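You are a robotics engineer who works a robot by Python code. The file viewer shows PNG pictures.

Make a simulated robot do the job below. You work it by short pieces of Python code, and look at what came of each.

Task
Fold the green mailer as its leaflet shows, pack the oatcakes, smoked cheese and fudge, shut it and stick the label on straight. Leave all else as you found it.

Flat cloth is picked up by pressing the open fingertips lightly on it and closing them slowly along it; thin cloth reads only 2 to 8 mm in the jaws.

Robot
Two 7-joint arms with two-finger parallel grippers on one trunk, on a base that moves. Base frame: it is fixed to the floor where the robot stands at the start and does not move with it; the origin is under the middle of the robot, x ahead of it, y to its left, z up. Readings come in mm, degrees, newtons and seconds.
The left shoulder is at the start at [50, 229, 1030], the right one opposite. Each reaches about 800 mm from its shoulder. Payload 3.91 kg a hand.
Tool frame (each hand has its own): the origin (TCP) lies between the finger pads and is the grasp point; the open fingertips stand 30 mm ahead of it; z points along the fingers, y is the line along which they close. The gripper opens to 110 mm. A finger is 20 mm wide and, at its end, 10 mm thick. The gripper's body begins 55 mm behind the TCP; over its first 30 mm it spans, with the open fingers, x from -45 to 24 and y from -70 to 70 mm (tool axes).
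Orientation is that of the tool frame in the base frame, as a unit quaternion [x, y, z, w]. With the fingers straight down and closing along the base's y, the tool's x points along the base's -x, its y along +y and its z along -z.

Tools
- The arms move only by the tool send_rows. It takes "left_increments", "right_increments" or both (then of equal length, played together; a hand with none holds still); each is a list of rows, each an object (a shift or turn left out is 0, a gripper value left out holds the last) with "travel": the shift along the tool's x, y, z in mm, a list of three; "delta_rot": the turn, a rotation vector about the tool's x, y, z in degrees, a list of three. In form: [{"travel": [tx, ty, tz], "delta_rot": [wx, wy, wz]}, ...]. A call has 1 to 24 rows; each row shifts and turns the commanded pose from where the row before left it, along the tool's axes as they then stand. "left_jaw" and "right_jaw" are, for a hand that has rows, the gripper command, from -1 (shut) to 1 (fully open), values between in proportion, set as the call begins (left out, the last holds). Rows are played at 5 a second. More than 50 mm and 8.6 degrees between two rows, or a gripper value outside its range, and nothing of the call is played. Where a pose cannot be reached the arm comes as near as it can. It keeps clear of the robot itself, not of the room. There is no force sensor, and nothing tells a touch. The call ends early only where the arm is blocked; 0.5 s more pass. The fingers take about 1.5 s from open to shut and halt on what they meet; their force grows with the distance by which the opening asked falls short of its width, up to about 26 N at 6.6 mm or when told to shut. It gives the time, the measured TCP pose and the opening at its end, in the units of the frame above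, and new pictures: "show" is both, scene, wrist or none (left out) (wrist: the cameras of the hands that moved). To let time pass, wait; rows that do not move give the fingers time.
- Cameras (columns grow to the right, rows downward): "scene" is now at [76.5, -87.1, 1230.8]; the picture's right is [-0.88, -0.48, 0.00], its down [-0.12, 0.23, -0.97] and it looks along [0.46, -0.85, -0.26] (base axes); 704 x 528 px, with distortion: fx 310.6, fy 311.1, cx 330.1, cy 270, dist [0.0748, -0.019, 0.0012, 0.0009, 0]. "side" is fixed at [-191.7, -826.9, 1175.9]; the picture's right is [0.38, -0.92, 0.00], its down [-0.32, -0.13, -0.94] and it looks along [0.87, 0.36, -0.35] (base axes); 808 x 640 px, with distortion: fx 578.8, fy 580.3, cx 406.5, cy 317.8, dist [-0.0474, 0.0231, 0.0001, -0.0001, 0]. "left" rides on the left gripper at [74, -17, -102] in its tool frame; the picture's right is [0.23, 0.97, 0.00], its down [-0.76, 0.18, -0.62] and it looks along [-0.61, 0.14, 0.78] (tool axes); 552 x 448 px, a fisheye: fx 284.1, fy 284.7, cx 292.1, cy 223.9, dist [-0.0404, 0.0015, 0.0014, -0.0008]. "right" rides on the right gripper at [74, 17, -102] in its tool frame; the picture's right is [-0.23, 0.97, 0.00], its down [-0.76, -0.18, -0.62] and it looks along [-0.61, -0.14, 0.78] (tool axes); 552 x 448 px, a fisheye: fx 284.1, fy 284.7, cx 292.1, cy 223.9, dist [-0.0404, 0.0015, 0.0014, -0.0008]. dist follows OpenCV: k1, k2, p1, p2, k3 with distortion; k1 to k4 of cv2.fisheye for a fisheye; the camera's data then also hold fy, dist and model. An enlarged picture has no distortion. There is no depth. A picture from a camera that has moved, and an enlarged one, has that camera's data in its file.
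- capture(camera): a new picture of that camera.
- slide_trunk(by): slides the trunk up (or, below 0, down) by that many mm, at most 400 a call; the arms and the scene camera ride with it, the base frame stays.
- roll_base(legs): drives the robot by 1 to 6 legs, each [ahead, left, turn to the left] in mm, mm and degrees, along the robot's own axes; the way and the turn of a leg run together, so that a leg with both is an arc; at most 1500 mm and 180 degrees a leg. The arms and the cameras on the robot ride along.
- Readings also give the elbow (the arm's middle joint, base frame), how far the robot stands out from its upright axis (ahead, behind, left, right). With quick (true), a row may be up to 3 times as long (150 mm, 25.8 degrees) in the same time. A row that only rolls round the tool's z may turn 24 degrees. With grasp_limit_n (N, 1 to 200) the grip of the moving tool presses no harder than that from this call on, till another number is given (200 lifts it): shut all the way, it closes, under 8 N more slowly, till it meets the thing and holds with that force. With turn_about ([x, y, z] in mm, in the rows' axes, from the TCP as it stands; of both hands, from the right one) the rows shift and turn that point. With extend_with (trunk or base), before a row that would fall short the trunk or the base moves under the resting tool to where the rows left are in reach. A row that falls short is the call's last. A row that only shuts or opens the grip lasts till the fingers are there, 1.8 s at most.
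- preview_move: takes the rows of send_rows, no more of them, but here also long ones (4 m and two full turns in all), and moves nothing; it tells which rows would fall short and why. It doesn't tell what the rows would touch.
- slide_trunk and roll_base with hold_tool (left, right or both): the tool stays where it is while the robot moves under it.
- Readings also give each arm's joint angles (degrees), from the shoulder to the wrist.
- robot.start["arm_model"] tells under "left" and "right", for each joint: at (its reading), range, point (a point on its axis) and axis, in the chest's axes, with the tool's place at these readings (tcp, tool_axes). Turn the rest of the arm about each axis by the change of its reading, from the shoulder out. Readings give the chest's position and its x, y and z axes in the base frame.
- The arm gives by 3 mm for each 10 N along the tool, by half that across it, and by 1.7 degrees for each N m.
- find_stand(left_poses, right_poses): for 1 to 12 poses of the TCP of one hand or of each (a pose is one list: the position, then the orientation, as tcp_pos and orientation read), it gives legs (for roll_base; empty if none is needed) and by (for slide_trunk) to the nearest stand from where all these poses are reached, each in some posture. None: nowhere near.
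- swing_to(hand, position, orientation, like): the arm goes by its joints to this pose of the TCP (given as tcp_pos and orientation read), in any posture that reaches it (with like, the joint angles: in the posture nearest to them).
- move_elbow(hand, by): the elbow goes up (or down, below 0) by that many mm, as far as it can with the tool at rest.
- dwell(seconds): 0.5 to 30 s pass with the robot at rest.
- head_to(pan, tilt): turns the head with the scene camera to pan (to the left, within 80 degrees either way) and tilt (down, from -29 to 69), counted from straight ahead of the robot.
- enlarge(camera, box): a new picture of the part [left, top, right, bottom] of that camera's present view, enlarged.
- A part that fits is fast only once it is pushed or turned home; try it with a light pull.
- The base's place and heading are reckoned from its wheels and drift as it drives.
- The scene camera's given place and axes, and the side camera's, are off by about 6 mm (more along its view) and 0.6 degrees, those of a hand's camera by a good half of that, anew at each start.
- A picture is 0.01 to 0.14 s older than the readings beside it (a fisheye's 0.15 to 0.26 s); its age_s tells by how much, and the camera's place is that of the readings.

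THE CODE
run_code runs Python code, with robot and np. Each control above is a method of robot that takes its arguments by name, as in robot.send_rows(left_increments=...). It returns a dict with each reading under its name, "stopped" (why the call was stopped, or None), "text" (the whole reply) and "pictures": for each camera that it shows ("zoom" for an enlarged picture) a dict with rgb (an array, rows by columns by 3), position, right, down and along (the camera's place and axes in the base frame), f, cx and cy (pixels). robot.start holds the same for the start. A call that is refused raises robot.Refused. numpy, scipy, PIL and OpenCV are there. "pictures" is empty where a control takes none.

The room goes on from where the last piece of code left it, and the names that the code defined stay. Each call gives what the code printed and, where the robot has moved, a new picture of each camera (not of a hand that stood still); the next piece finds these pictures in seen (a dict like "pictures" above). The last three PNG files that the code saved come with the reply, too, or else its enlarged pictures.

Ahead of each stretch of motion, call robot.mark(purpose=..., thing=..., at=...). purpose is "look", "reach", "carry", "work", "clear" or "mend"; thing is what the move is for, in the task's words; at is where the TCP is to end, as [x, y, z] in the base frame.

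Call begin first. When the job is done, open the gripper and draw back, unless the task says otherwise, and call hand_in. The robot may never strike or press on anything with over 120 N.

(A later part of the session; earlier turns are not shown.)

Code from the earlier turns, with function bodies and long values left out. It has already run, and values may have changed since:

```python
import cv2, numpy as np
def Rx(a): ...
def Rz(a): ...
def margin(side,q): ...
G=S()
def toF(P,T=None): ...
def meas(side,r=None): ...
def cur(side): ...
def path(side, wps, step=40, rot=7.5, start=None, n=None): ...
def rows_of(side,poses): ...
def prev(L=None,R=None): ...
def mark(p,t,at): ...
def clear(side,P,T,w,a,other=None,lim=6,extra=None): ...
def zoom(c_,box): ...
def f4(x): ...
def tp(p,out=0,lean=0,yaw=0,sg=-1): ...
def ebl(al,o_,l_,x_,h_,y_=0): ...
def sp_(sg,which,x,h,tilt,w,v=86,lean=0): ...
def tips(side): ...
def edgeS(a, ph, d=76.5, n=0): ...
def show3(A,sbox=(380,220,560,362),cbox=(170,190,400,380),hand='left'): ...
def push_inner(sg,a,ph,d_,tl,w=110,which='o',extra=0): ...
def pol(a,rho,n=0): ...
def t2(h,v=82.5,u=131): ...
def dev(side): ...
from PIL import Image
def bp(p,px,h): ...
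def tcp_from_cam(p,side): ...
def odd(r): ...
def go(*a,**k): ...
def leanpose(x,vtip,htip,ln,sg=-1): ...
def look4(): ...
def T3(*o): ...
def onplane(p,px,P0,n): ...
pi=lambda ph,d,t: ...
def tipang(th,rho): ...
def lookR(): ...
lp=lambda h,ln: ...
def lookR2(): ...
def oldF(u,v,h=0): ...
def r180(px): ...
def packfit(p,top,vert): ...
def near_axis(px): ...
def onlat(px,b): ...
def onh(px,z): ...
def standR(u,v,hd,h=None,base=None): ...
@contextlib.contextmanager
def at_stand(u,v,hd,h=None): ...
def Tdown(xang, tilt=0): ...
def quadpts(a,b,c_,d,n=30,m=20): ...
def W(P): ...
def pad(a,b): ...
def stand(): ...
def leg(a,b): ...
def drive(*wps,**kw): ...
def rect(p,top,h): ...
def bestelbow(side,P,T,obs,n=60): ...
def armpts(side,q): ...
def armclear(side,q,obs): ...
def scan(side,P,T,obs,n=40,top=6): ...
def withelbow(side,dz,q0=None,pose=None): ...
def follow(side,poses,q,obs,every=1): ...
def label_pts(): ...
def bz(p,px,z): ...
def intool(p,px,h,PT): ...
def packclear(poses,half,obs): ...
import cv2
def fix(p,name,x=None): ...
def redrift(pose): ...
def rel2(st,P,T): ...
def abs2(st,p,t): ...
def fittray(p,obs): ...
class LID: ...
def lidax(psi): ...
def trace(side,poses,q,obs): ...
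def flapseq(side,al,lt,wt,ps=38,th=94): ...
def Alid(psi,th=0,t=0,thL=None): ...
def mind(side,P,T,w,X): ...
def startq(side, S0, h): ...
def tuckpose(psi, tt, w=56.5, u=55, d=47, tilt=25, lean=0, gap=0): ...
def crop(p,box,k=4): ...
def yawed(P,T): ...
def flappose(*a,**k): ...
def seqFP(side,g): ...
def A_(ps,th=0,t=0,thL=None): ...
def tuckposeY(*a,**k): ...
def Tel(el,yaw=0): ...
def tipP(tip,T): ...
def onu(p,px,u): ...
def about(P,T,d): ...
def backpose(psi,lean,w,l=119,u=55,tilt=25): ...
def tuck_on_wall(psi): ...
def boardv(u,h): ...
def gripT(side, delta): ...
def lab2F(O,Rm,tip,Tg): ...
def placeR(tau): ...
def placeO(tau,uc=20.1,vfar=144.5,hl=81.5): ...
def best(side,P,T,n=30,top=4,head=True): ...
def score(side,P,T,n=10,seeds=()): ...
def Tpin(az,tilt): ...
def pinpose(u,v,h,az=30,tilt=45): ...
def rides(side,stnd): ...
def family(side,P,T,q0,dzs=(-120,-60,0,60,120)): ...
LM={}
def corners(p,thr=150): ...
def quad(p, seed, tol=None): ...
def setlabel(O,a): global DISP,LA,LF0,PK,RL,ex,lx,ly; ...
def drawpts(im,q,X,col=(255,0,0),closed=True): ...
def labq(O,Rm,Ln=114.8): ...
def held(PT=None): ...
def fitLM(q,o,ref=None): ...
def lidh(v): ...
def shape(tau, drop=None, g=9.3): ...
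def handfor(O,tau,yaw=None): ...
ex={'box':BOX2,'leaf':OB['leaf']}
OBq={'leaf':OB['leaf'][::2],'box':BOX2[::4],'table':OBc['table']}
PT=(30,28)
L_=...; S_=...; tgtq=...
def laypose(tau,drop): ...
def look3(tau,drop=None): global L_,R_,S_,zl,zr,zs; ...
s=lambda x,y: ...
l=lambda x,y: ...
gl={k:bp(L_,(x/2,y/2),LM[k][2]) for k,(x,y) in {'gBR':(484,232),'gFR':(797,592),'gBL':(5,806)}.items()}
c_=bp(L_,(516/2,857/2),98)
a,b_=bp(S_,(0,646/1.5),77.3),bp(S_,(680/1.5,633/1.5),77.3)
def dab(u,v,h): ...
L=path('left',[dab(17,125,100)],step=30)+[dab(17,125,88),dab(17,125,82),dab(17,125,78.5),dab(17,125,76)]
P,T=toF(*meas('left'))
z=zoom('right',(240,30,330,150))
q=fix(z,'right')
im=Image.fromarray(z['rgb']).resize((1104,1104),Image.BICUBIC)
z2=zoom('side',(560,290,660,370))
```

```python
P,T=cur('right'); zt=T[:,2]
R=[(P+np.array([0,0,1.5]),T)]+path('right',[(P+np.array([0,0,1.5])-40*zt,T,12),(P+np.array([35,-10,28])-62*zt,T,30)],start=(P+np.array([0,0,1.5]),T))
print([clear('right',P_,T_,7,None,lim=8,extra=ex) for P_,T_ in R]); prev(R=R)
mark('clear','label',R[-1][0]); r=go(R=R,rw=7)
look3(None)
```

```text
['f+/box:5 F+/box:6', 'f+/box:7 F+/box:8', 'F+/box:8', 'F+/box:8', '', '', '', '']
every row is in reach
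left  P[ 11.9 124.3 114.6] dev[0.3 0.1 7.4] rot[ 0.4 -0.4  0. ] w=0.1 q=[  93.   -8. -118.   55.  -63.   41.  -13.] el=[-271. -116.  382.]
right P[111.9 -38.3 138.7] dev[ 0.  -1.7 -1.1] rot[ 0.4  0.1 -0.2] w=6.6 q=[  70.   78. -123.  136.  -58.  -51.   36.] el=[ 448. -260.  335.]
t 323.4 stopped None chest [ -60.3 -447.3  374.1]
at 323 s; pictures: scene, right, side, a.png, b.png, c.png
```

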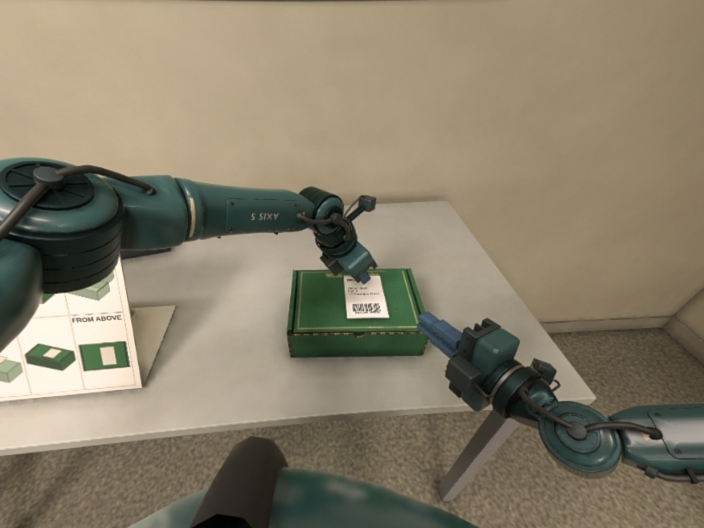

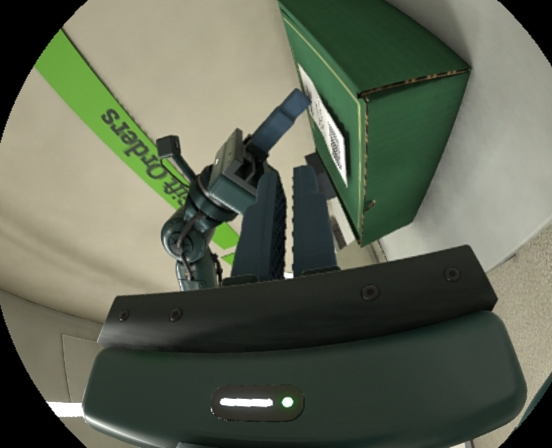

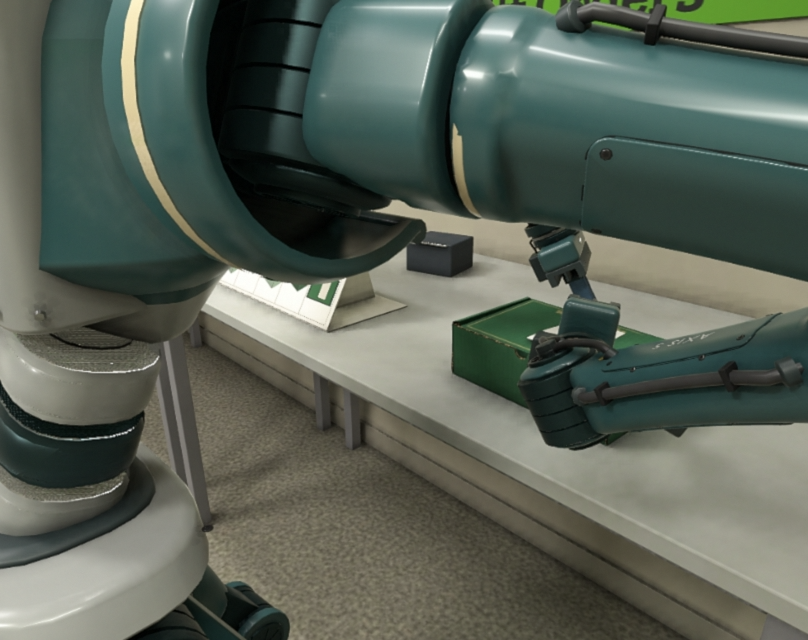

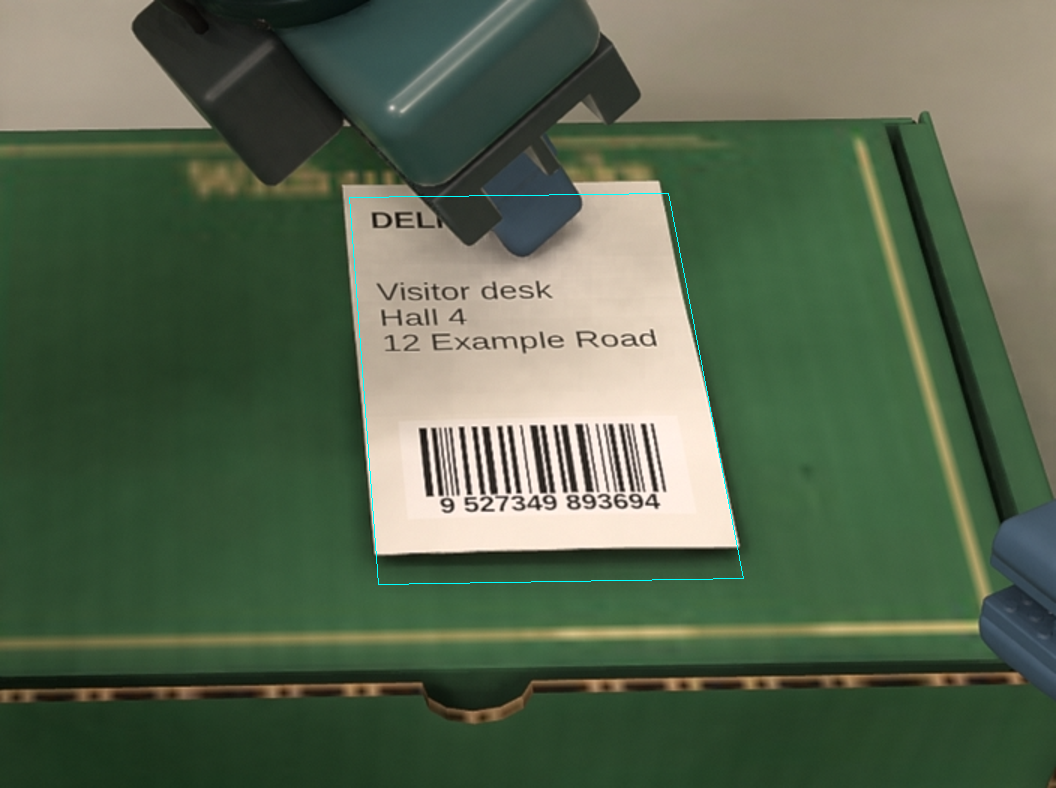

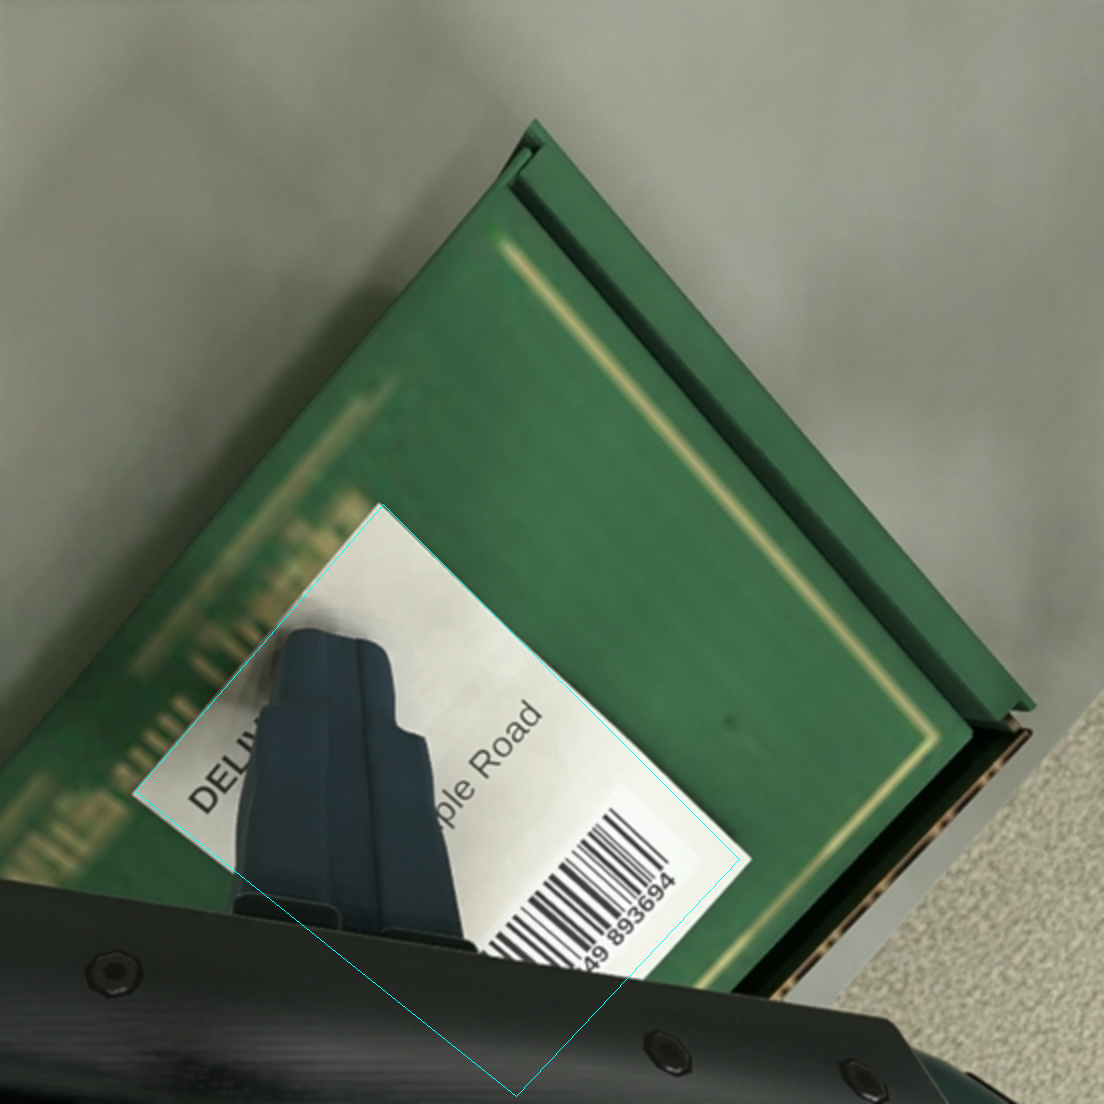

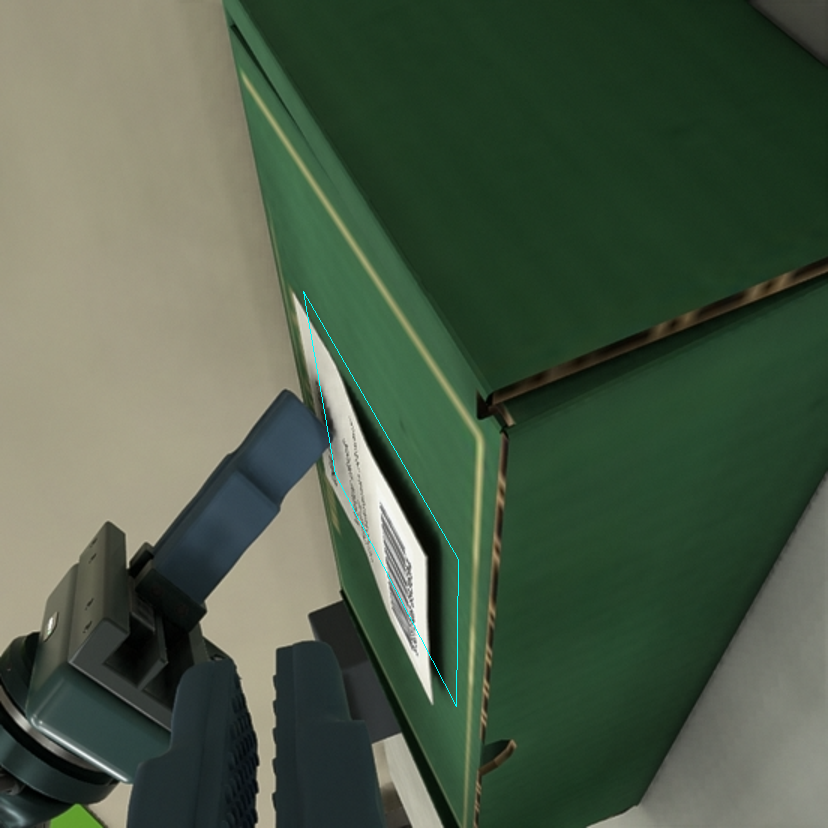

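```python
L=[dab(17,125,88),dab(17.5,118,97),dab(18,96,97),dab(18.5,87,90),dab(18.5,87,83),dab(18.5,87,77),dab(18.5,87,77)]
L2=[dab(18.5,87,88),dab(19,80,96),dab(19,58,96),dab(19.5,48,89),dab(19.5,48,82),dab(19.5,48,76),dab(19.5,48,76)]
print([clear('left',P,T,0,None,lim=25,other=('right',*cur('right'),7)) for P,T in L+L2]); prev(L=L+L2)
mark('work','label',L[-1][0]); r=go(L=L); P,T=toF(*meas('left')); print('tip',(P+T@np.array([-10,0,30])).round(1))
mark('work','label',L2[-1][0]); r=go(L=L2); P,T=toF(*meas('left')); print('tip',(P+T@np.array([-10,0,30])).round(1))
z=zoom('right',(280,45,380,205)); Image.fromarray(z['rgb']).resize((1104,1104),Image.BICUBIC).save('a.png')
```

```text
['', '', '', '', '', '', '', '', '', '', '', '', '', '']
every row is in reach
left  P[ 14.3  87.1 113.4] dev[1.1 0.9 5.2] rot[ 0.4 -0.3 -0.1] w=0.1 q=[ 100.   -6. -124.   68.  -65.   34.   -3.] el=[-284. -115.  412.]
right P[111.8 -38.  138.7] dev[-0.1 -1.5 -1.1] rot[ 0.4  0.1 -0.2] w=6.6 q=[  70.   78. -123.  136.  -58.  -51.   36.] el=[ 451. -260.  333.]
t 325.0 stopped None chest [ -60.9 -446.   372.2]
tip [19.  89.9 82.3]
left  P[ 14.4  46.6 111.1] dev[ 0.2 -0.6  3.9] rot[ 0.4 -0.5  0.1] w=0.1 q=[ 105.   -5. -128.   80.  -69.   27.    9.] el=[-289. -117.  439.]
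right P[111.8 -38.2 138.9] dev[-0.1 -1.7 -0.9] rot[ 0.4  0.1 -0.2] w=6.6 q=[  70.   78. -123.  136.  -58.  -51.   36.] el=[ 451. -260.  333.]
t 326.5 stopped None chest [ -60.9 -446.2  372.2]
tip [19.2 49.4 80. ]
at 327 s; pictures: scene, left, side, a.png
```

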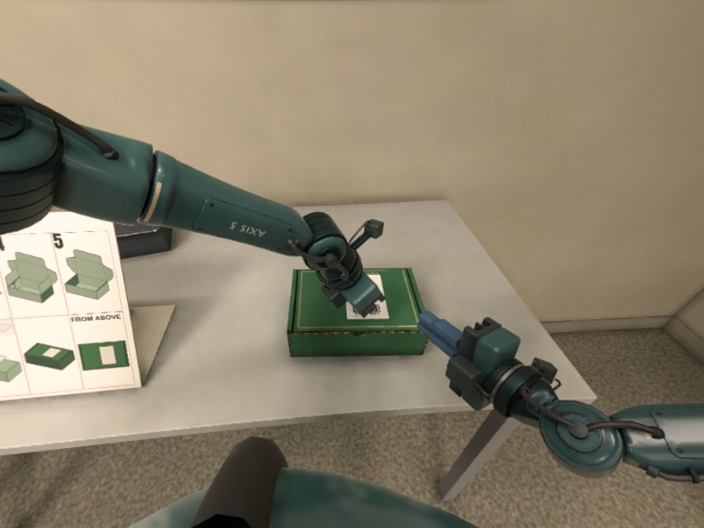

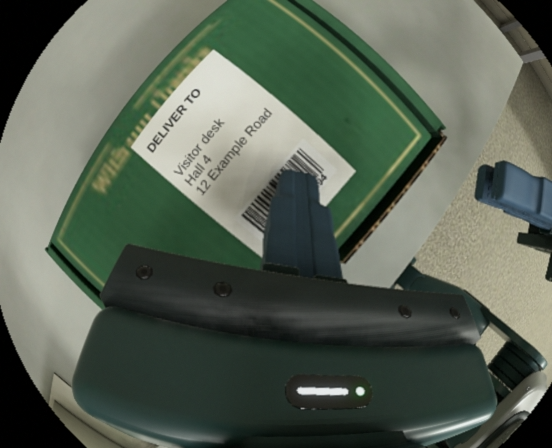

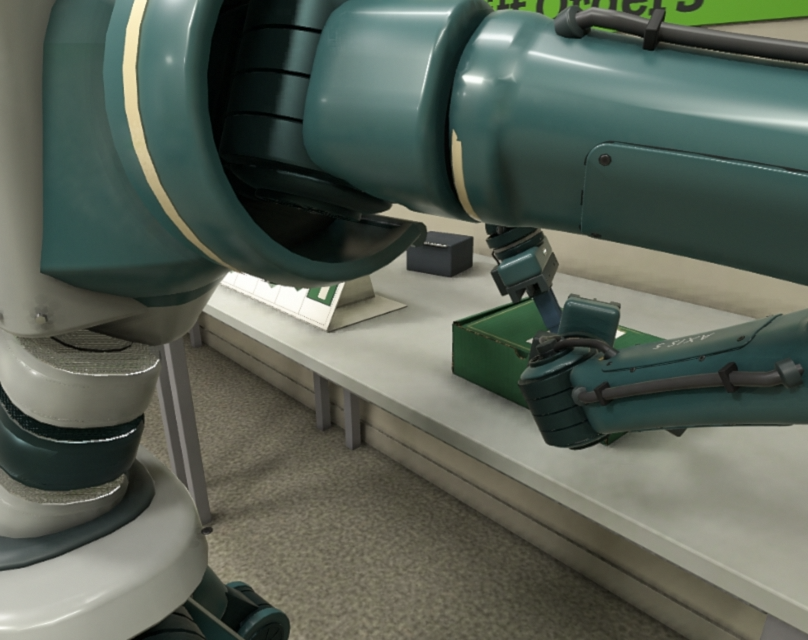

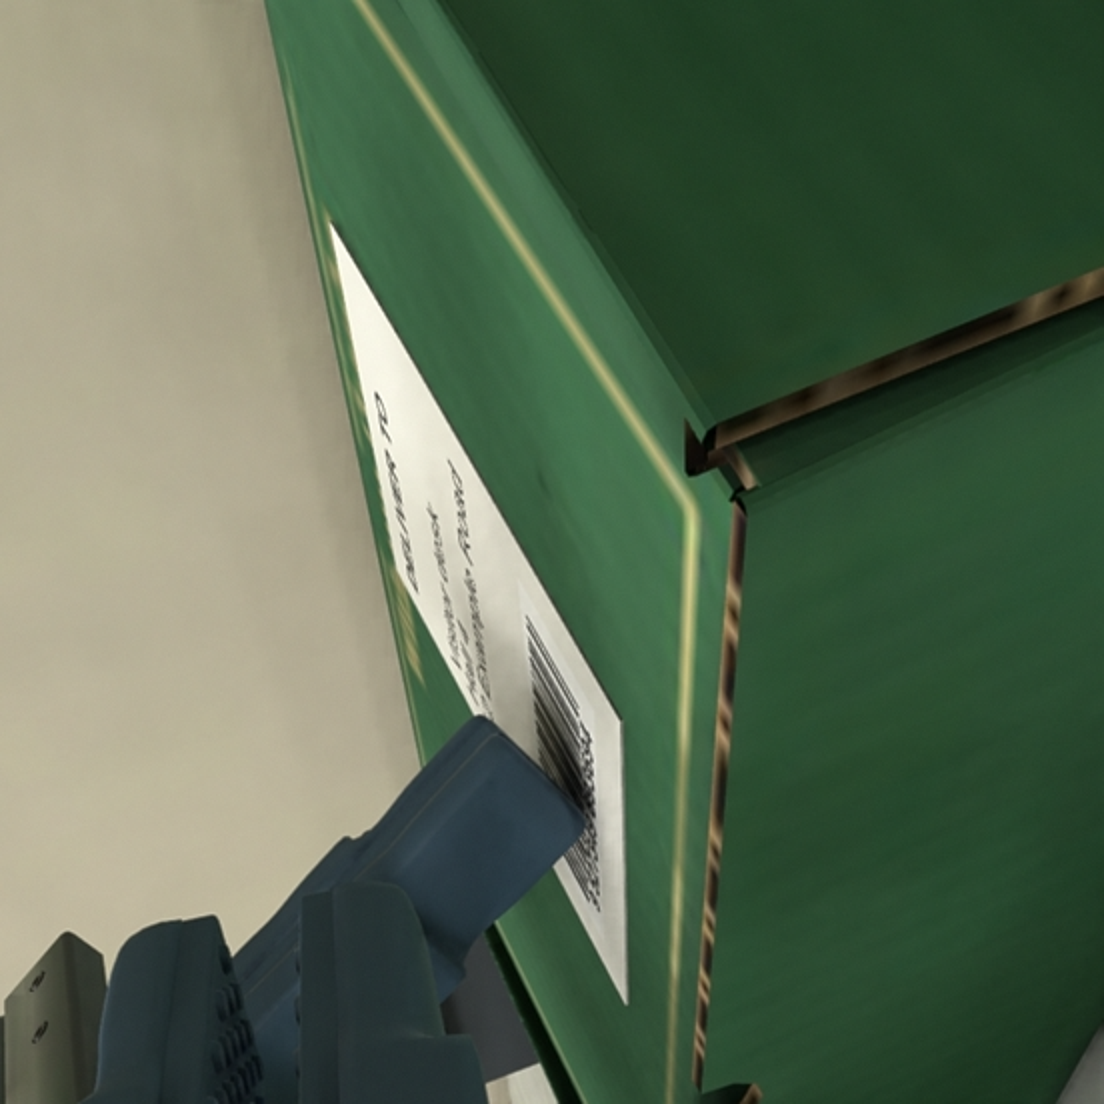

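```python
P,T=cur('left')
L1=path('left',[(P+np.array([0,0,16]),T)],step=16)
L2=path('left',[(np.array([-120,5,270.]),T)],step=42,start=L1[-1])
prev(L=L1+L2); q=follow('left',L1+L2,np.array(G.last['left_joint angles']),OBq,3)
mark('clear','label',L2[-1][0]); r=go(L=L1,quiet=True); r=go(L=L2,lw=90)
z=zoom('right',(280,45,380,205)); Image.fromarray(z['rgb']).resize((1104,1104),Image.BICUBIC).save('a.png')
bs=zoom('scene',(275,250,440,370)); Image.fromarray(bs['rgb']).resize((1408,1050),Image.BICUBIC).save('b.png')
zl=zoom('left',(150,0,400,220)); Image.fromarray(zl['rgb']).resize((1104,1104),Image.BICUBIC).save('c.png')
```

```text
every row is in reach
0 [ 14.  47. 123.] err 0.0 [ 106.   -5. -127.   80.  -68.   29.    8.] [-288. -123.  447.] {'leaf': 222, 'box': 156, 'table': 236}
3 [-66.  22. 211.] err 0.0 [ 119.   12. -124.   98.  -65.   34.    6.] [-377. -159.  511.] {'leaf': 233, 'box': 244, 'table': 325}
5 [-120.    5.  270.] err 0.0 [ 125.   24. -121.  105.  -61.   42.   -0.] [-435. -198.  532.] {'leaf': 237, 'box': 311, 'table': 383}
left  P[-120.5    5.5  269.6] dev[-0.5  0.5 -0.4] rot[ 0.2 -0.1 -0.1] w=90.5 q=[ 126.   24. -121.  106.  -61.   41.   -0.] el=[-434. -196.  534.]
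right P[112.2 -37.9 137.2] dev[ 0.3 -1.4 -2.6] rot[ 0.2  0.1 -0.2] w=6.6 q=[  70.   78. -123.  136.  -58.  -51.   37.] el=[ 448. -256.  337.]
t 328.6 stopped None chest [ -59.7 -446.5  372.9]
at 329 s; pictures: scene, left, side, a.png, b.png, c.png
```

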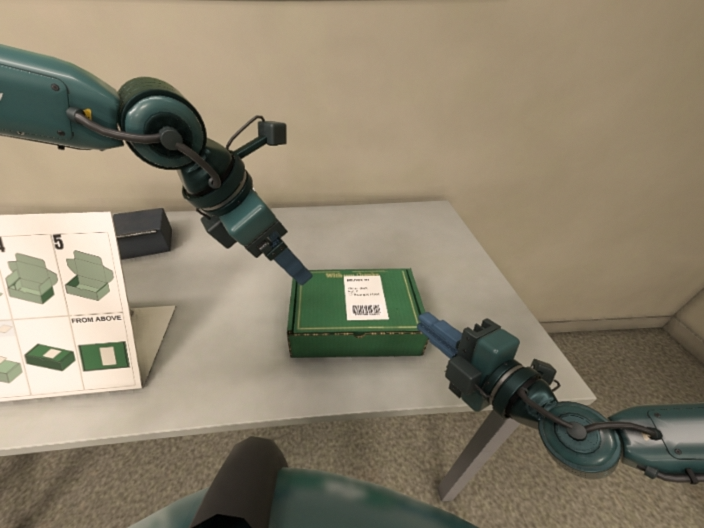

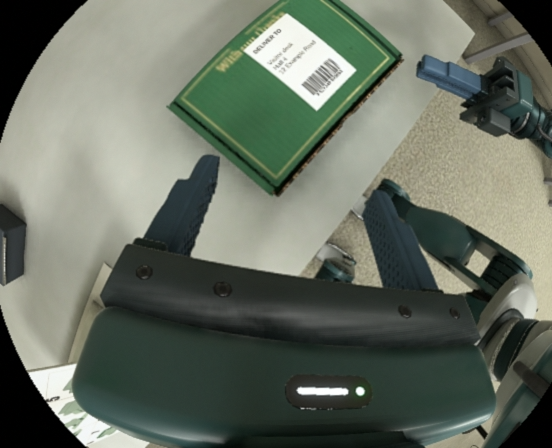

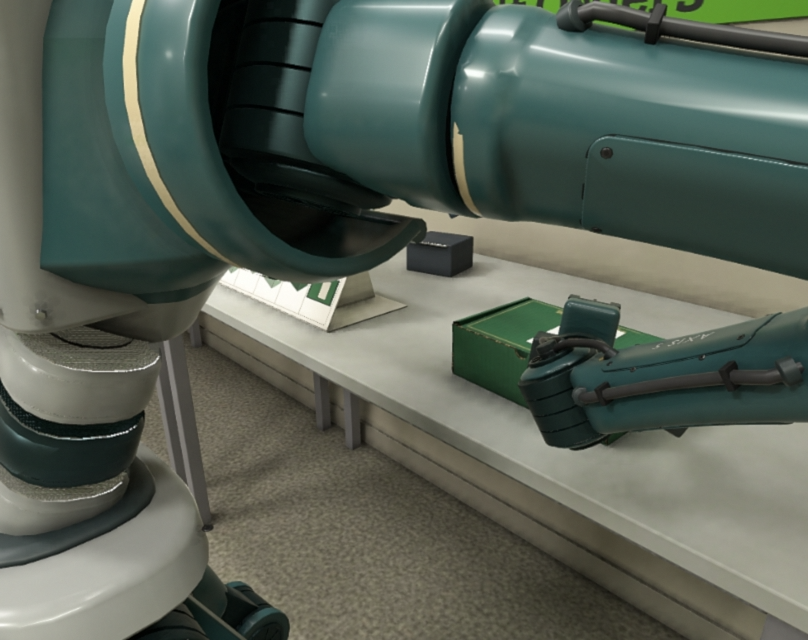

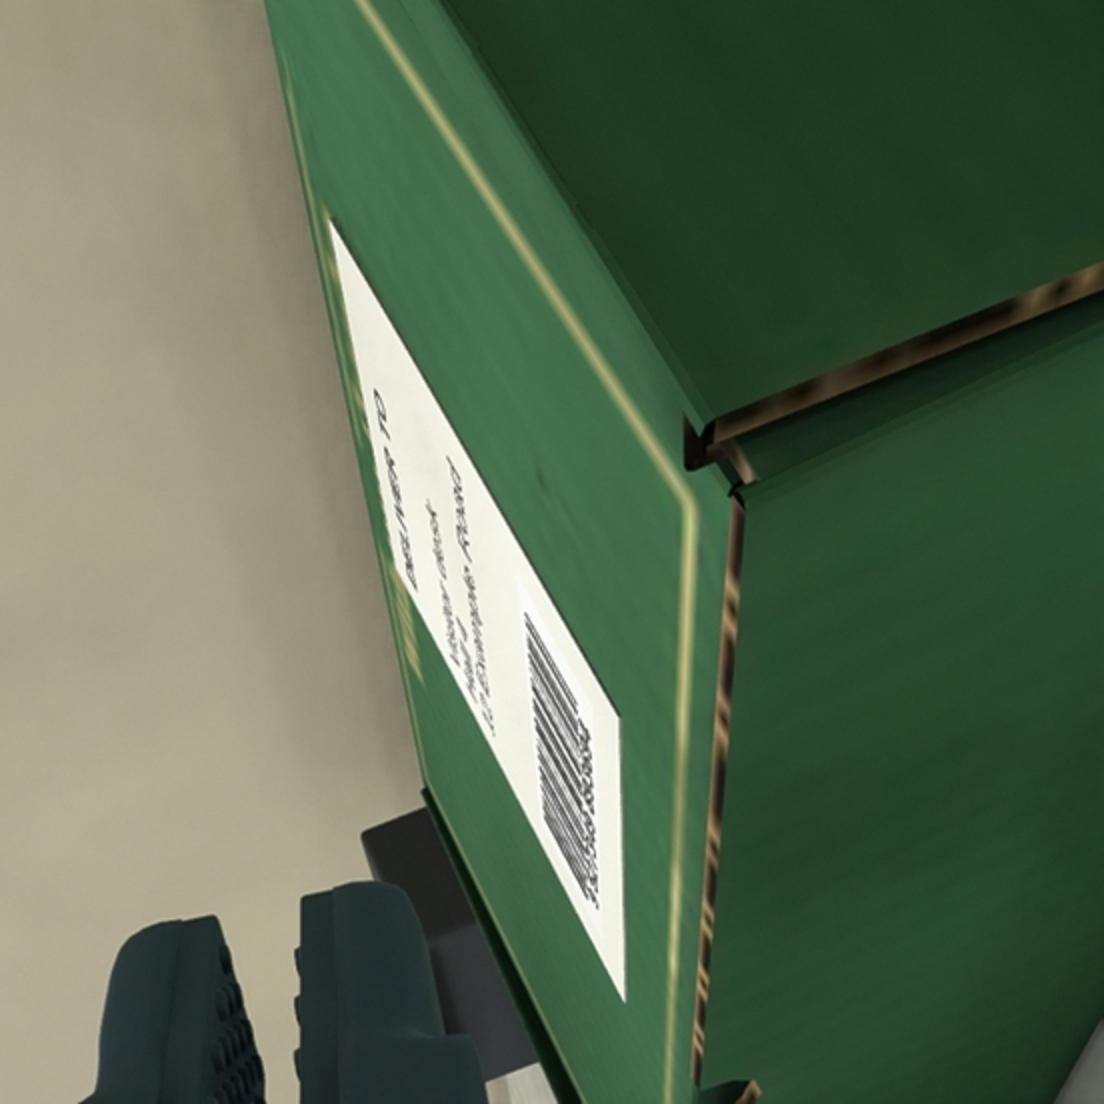

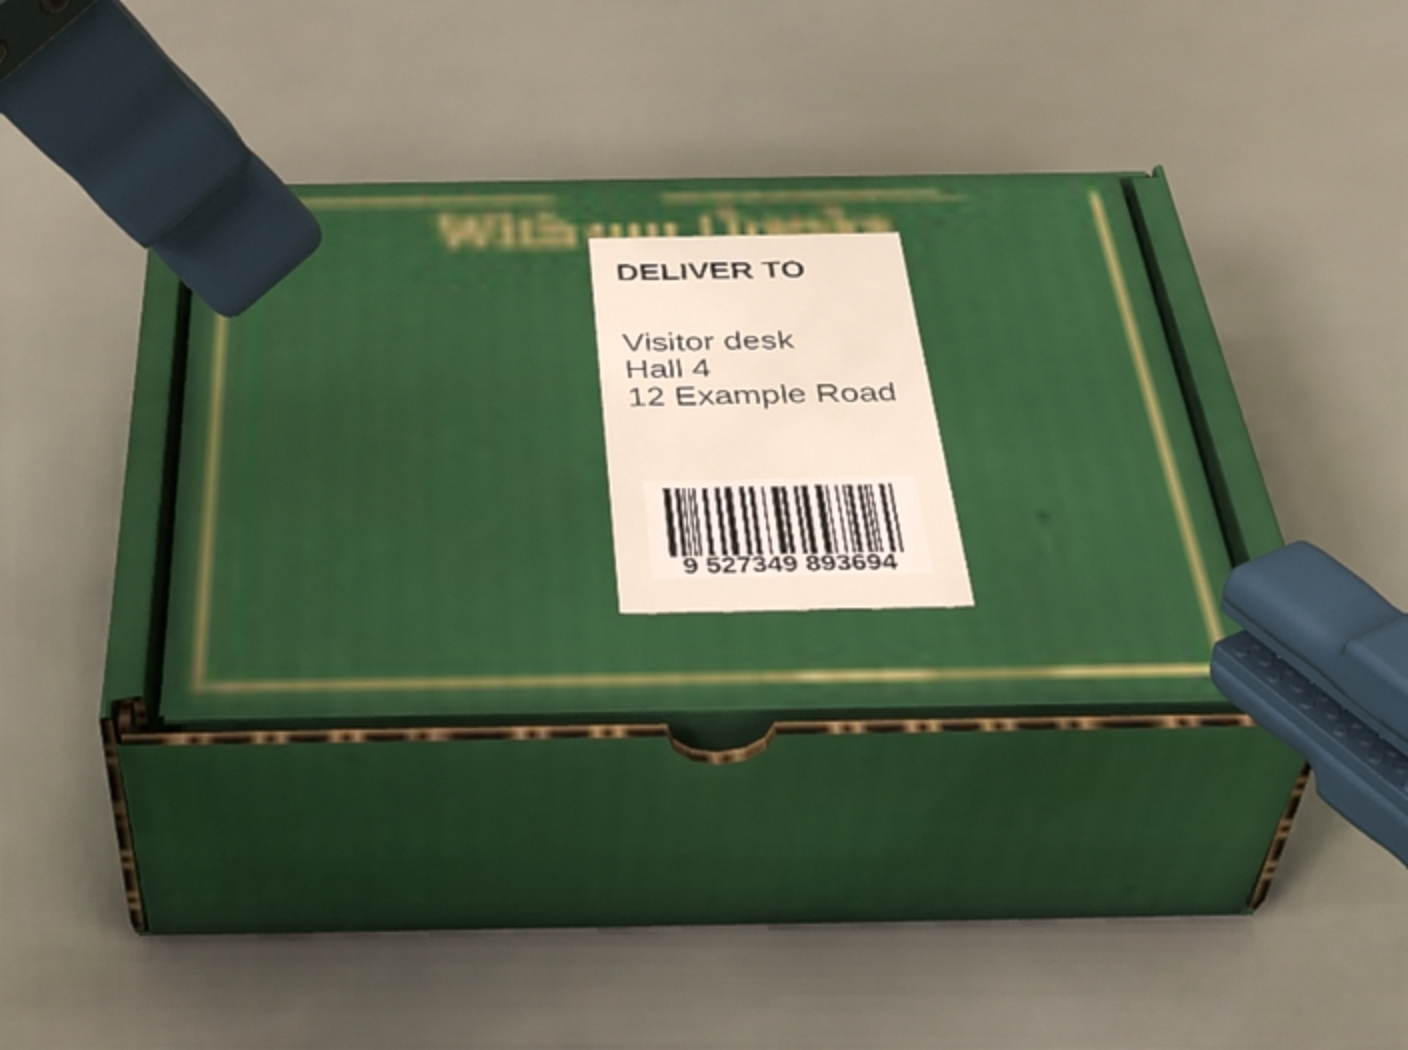

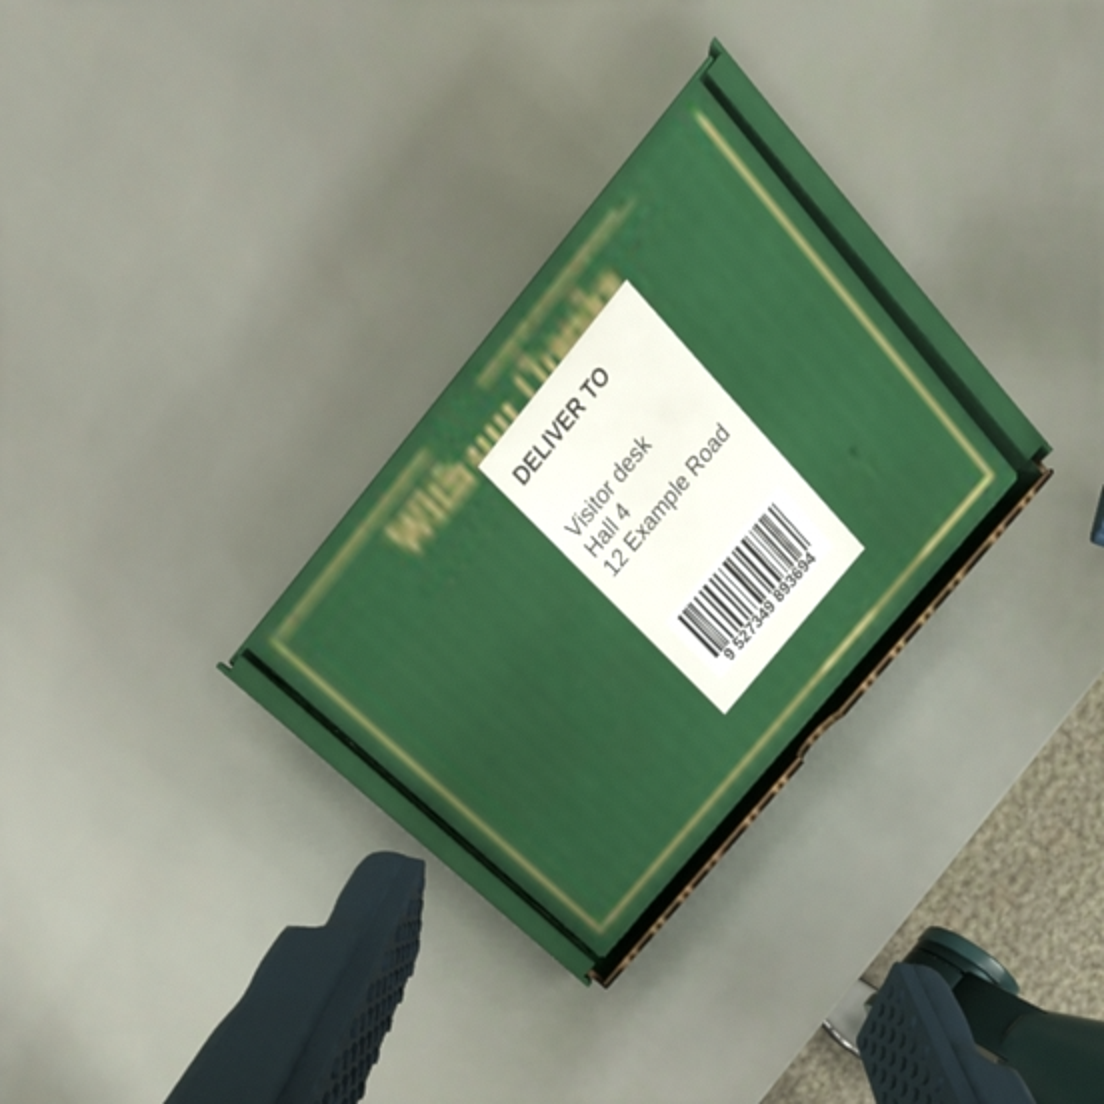

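```python
Hh=cv2.getPerspectiveTransform(np.float32([(218,664),(715,38),(1052,450),(589,984)]),np.float32([(-126.7,165.3),(126.7,165.3),(126.7,-0.7),(-126.7,-0.7)]))
lq=cv2.perspectiveTransform(np.float32([[(478,466),(626,279),(865,548),(725,714)]]),Hh)[0]; print(lq.round(1),lq.mean(0))
print('angles',[round(float(np.degrees(np.arctan2(*(lq[b]-lq[a])[::-1]))-o),2) for a,b,o in ((0,1,0),(3,2,0),(3,0,90),(2,1,90))])
P,T=cur('right')
R1=path('right',[(P+np.array([15,0,45]),T)],step=25); R2=path('right',[(np.array([215,-10,270.]),Rz(-8)@T)],step=40,start=R1[-1])
print([clear('right',P_,T_,90,None,lim=25,extra=ex) for P_,T_ in R1+R2])
q=follow('right',R1+R2,np.array(G.last['right_joint angles']),OBq,2); prev(R=R1+R2)
```

```text
[[-19.2 141.2]
 [ 57.  141.8]
 [ 56.   26.8]
 [-19.7  26.3]] [18.53 84.03]
angles [0.45, 0.42, -0.25, -0.52]
['', '', '', '', '', '']
0 [119. -37. 162.] err 0.0 [  73.   83. -122.  139.  -55.  -46.   34.] [ 458. -282.  346.] {'leaf': 580, 'box': 195, 'table': 161}
2 [149. -30. 206.] err 0.7 [ 20.  94. -60. 143. -49. -38.  34.] [ 469. -324.  379.] {'leaf': 610, 'box': 224, 'table': 199}
4 [193. -17. 249.] err 2.1 [-16. 125. -30. 143. -56. -55.  68.] [ 413. -277.  529.] {'leaf': 647, 'box': 259, 'table': 237}
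5 [215. -10. 270.] err 0.0 [ -9. 130. -35. 143. -56. -53.  75.] [ 400. -295.  558.] {'leaf': 656, 'box': 279, 'table': 258}
every row is in reach
at 329 s; pictures: scene, side
```

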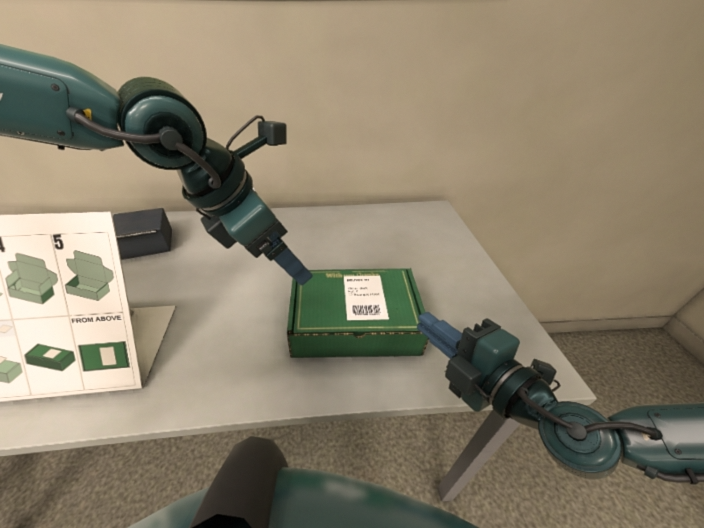

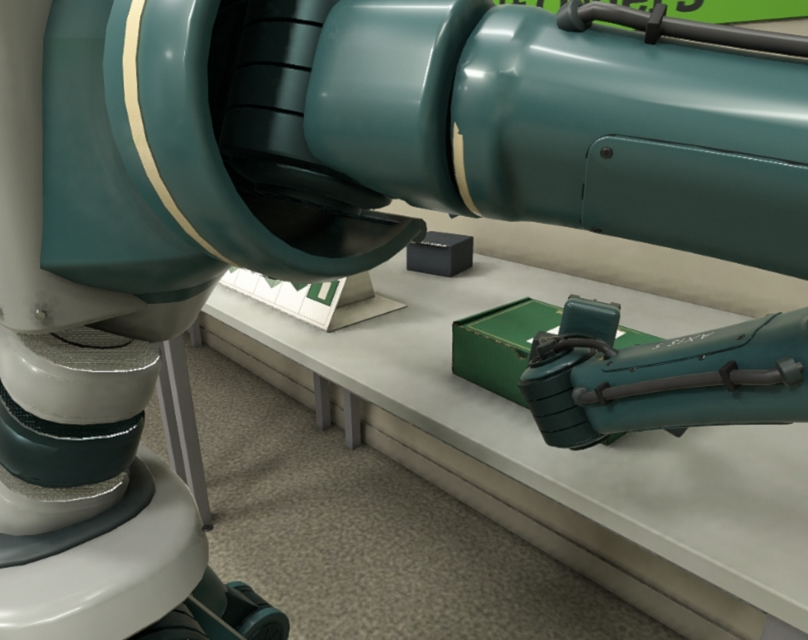

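```python
P,T=cur('right')
R=path('right',[(P+np.array([25,12,42]),T),(np.array([255,50,250.]),Rz(6)@Rx(-10)@T)],step=40)
print([clear('right',P_,T_,90,None,lim=25,extra=ex) for P_,T_ in R])
q=follow('right',R,np.array(G.last['right_joint angles']),OBq,2)
t=robot.preview_move(right_increments=rows_of('right',R))['text']; print(t)
if 'every row' in t and margin('right',q)>3:
    mark('clear','green mailer',R[-1][0]); r=go(R=R,rw=90)
    bs=zoom('scene',(275,250,440,370)); Image.fromarray(bs['rgb']).resize((1056,788),Image.BICUBIC).save('a.png')
    bq=zoom('side',(440,270,700,460)); Image.fromarray(bq['rgb']).save('b.png')
```

```text
['f+/box:24', '', '', '', '', '']
0 [124. -31. 161.] err 0.0 [  73.   83. -121.  138.  -55.  -44.   35.] [ 459. -284.  347.] {'leaf': 583, 'box': 192, 'table': 157}
2 [166.  -6. 199.] err 0.0 [  80.   95. -114.  136.  -48.  -24.   37.] [ 471. -341.  366.] {'leaf': 626, 'box': 216, 'table': 191}
4 [225.  31. 233.] err 0.0 [  81.  100. -100.  126.  -41.    1.   41.] [ 472. -368.  375.] {'leaf': 656, 'box': 263, 'table': 233}
5 [255.  50. 250.] err 0.0 [ 82. 100. -95. 119. -40.  13.  43.] [ 472. -367.  376.] {'leaf': 656, 'box': 293, 'table': 257}
every row is in reach
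left  P[-120.2    5.6  269.3] dev[-0.2  0.6 -0.7] rot[ 0.2  0.2 -0.2] w=90.5 q=[ 126.   24. -121.  105.  -61.   41.   -0.] el=[-435. -197.  533.]
right P[255.2  49.  248.5] dev[ 0.2 -1.  -1.5] rot[ 0.1 -0.  -0.2] w=90.2 q=[  88.  100. -101.  119.  -42.   13.   44.] el=[ 473. -369.  373.]
t 330.7 stopped None chest [ -59.7 -446.6  372.9]
at 331 s; pictures: scene, right, side, a.png, b.png
```

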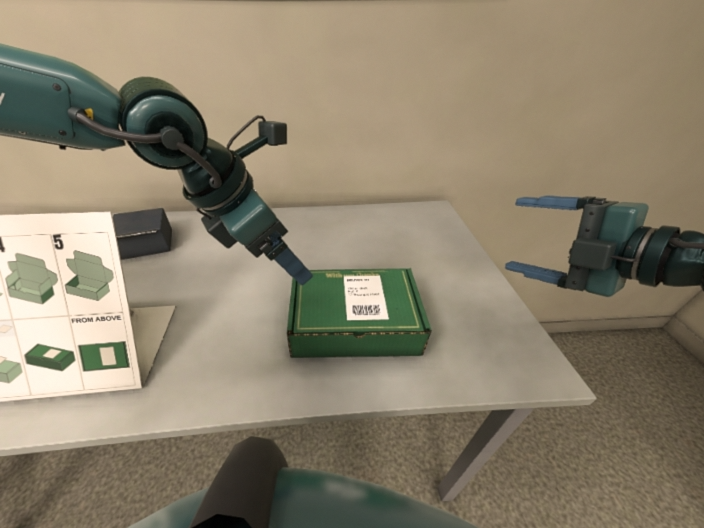

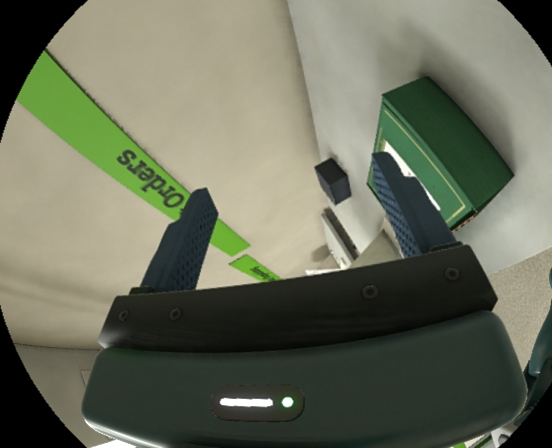

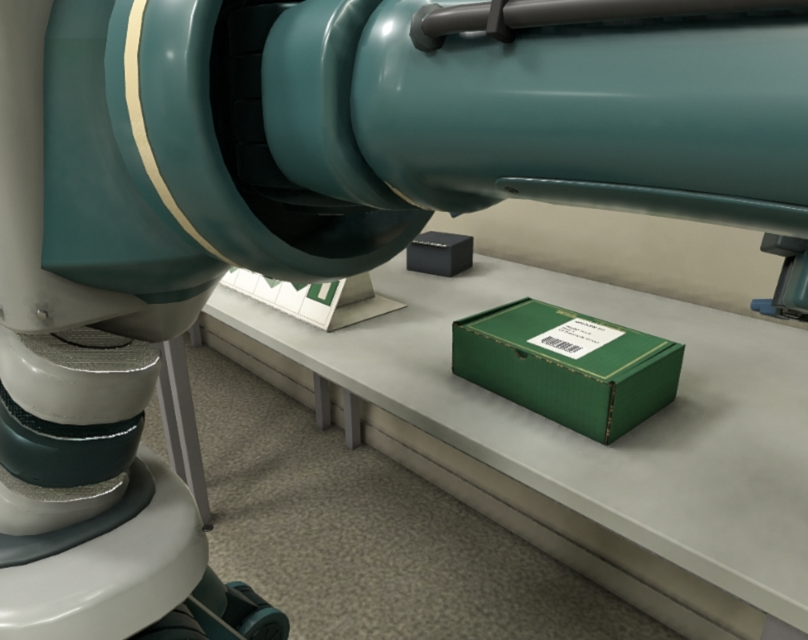

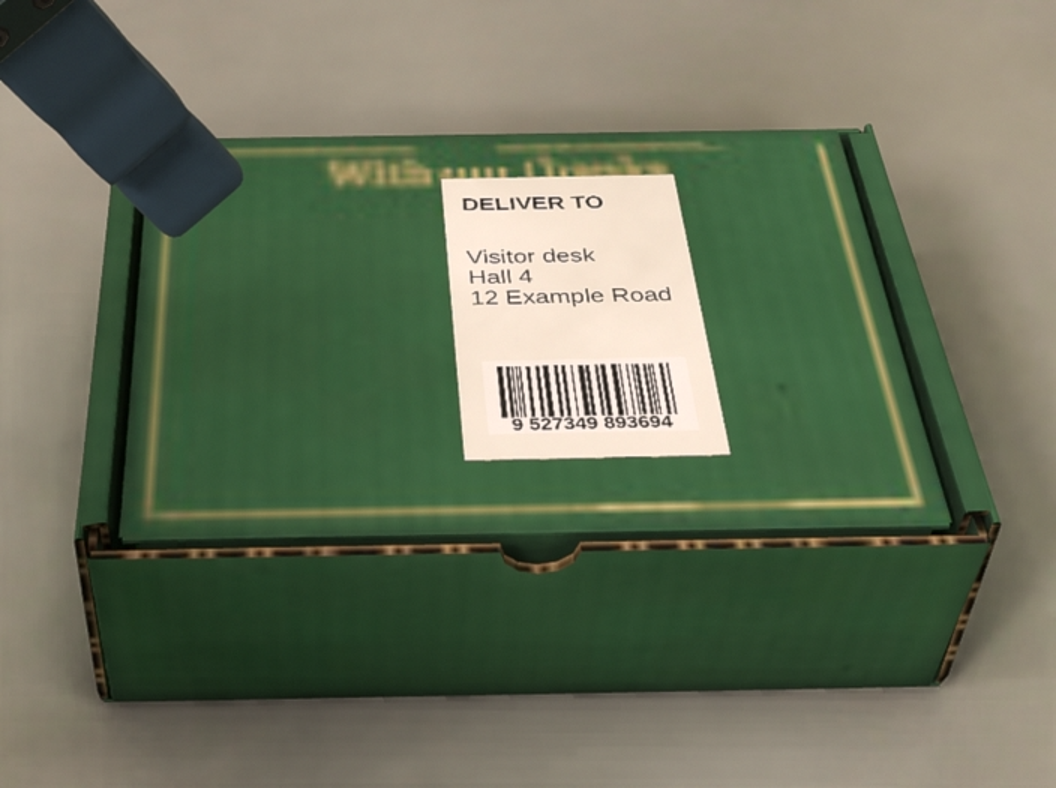

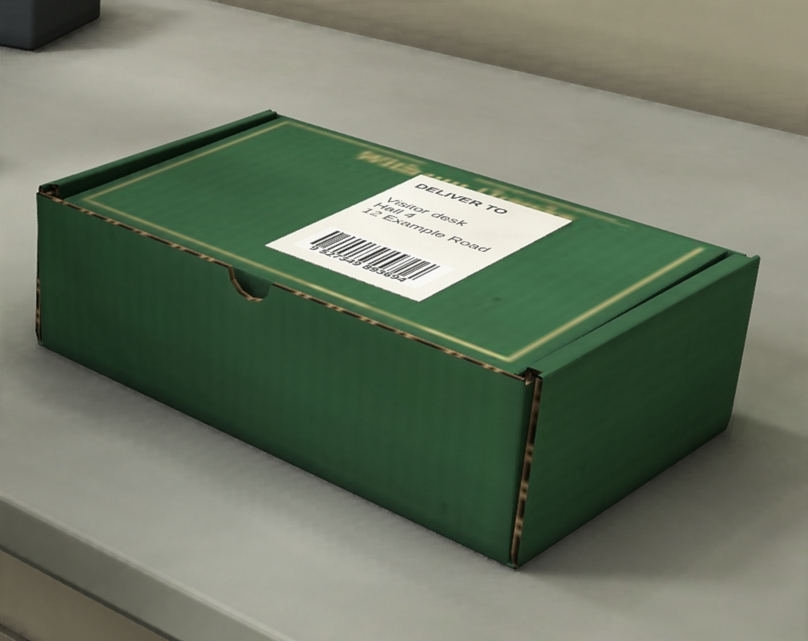

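Request:
hand_in()

```text
Handed in.
```

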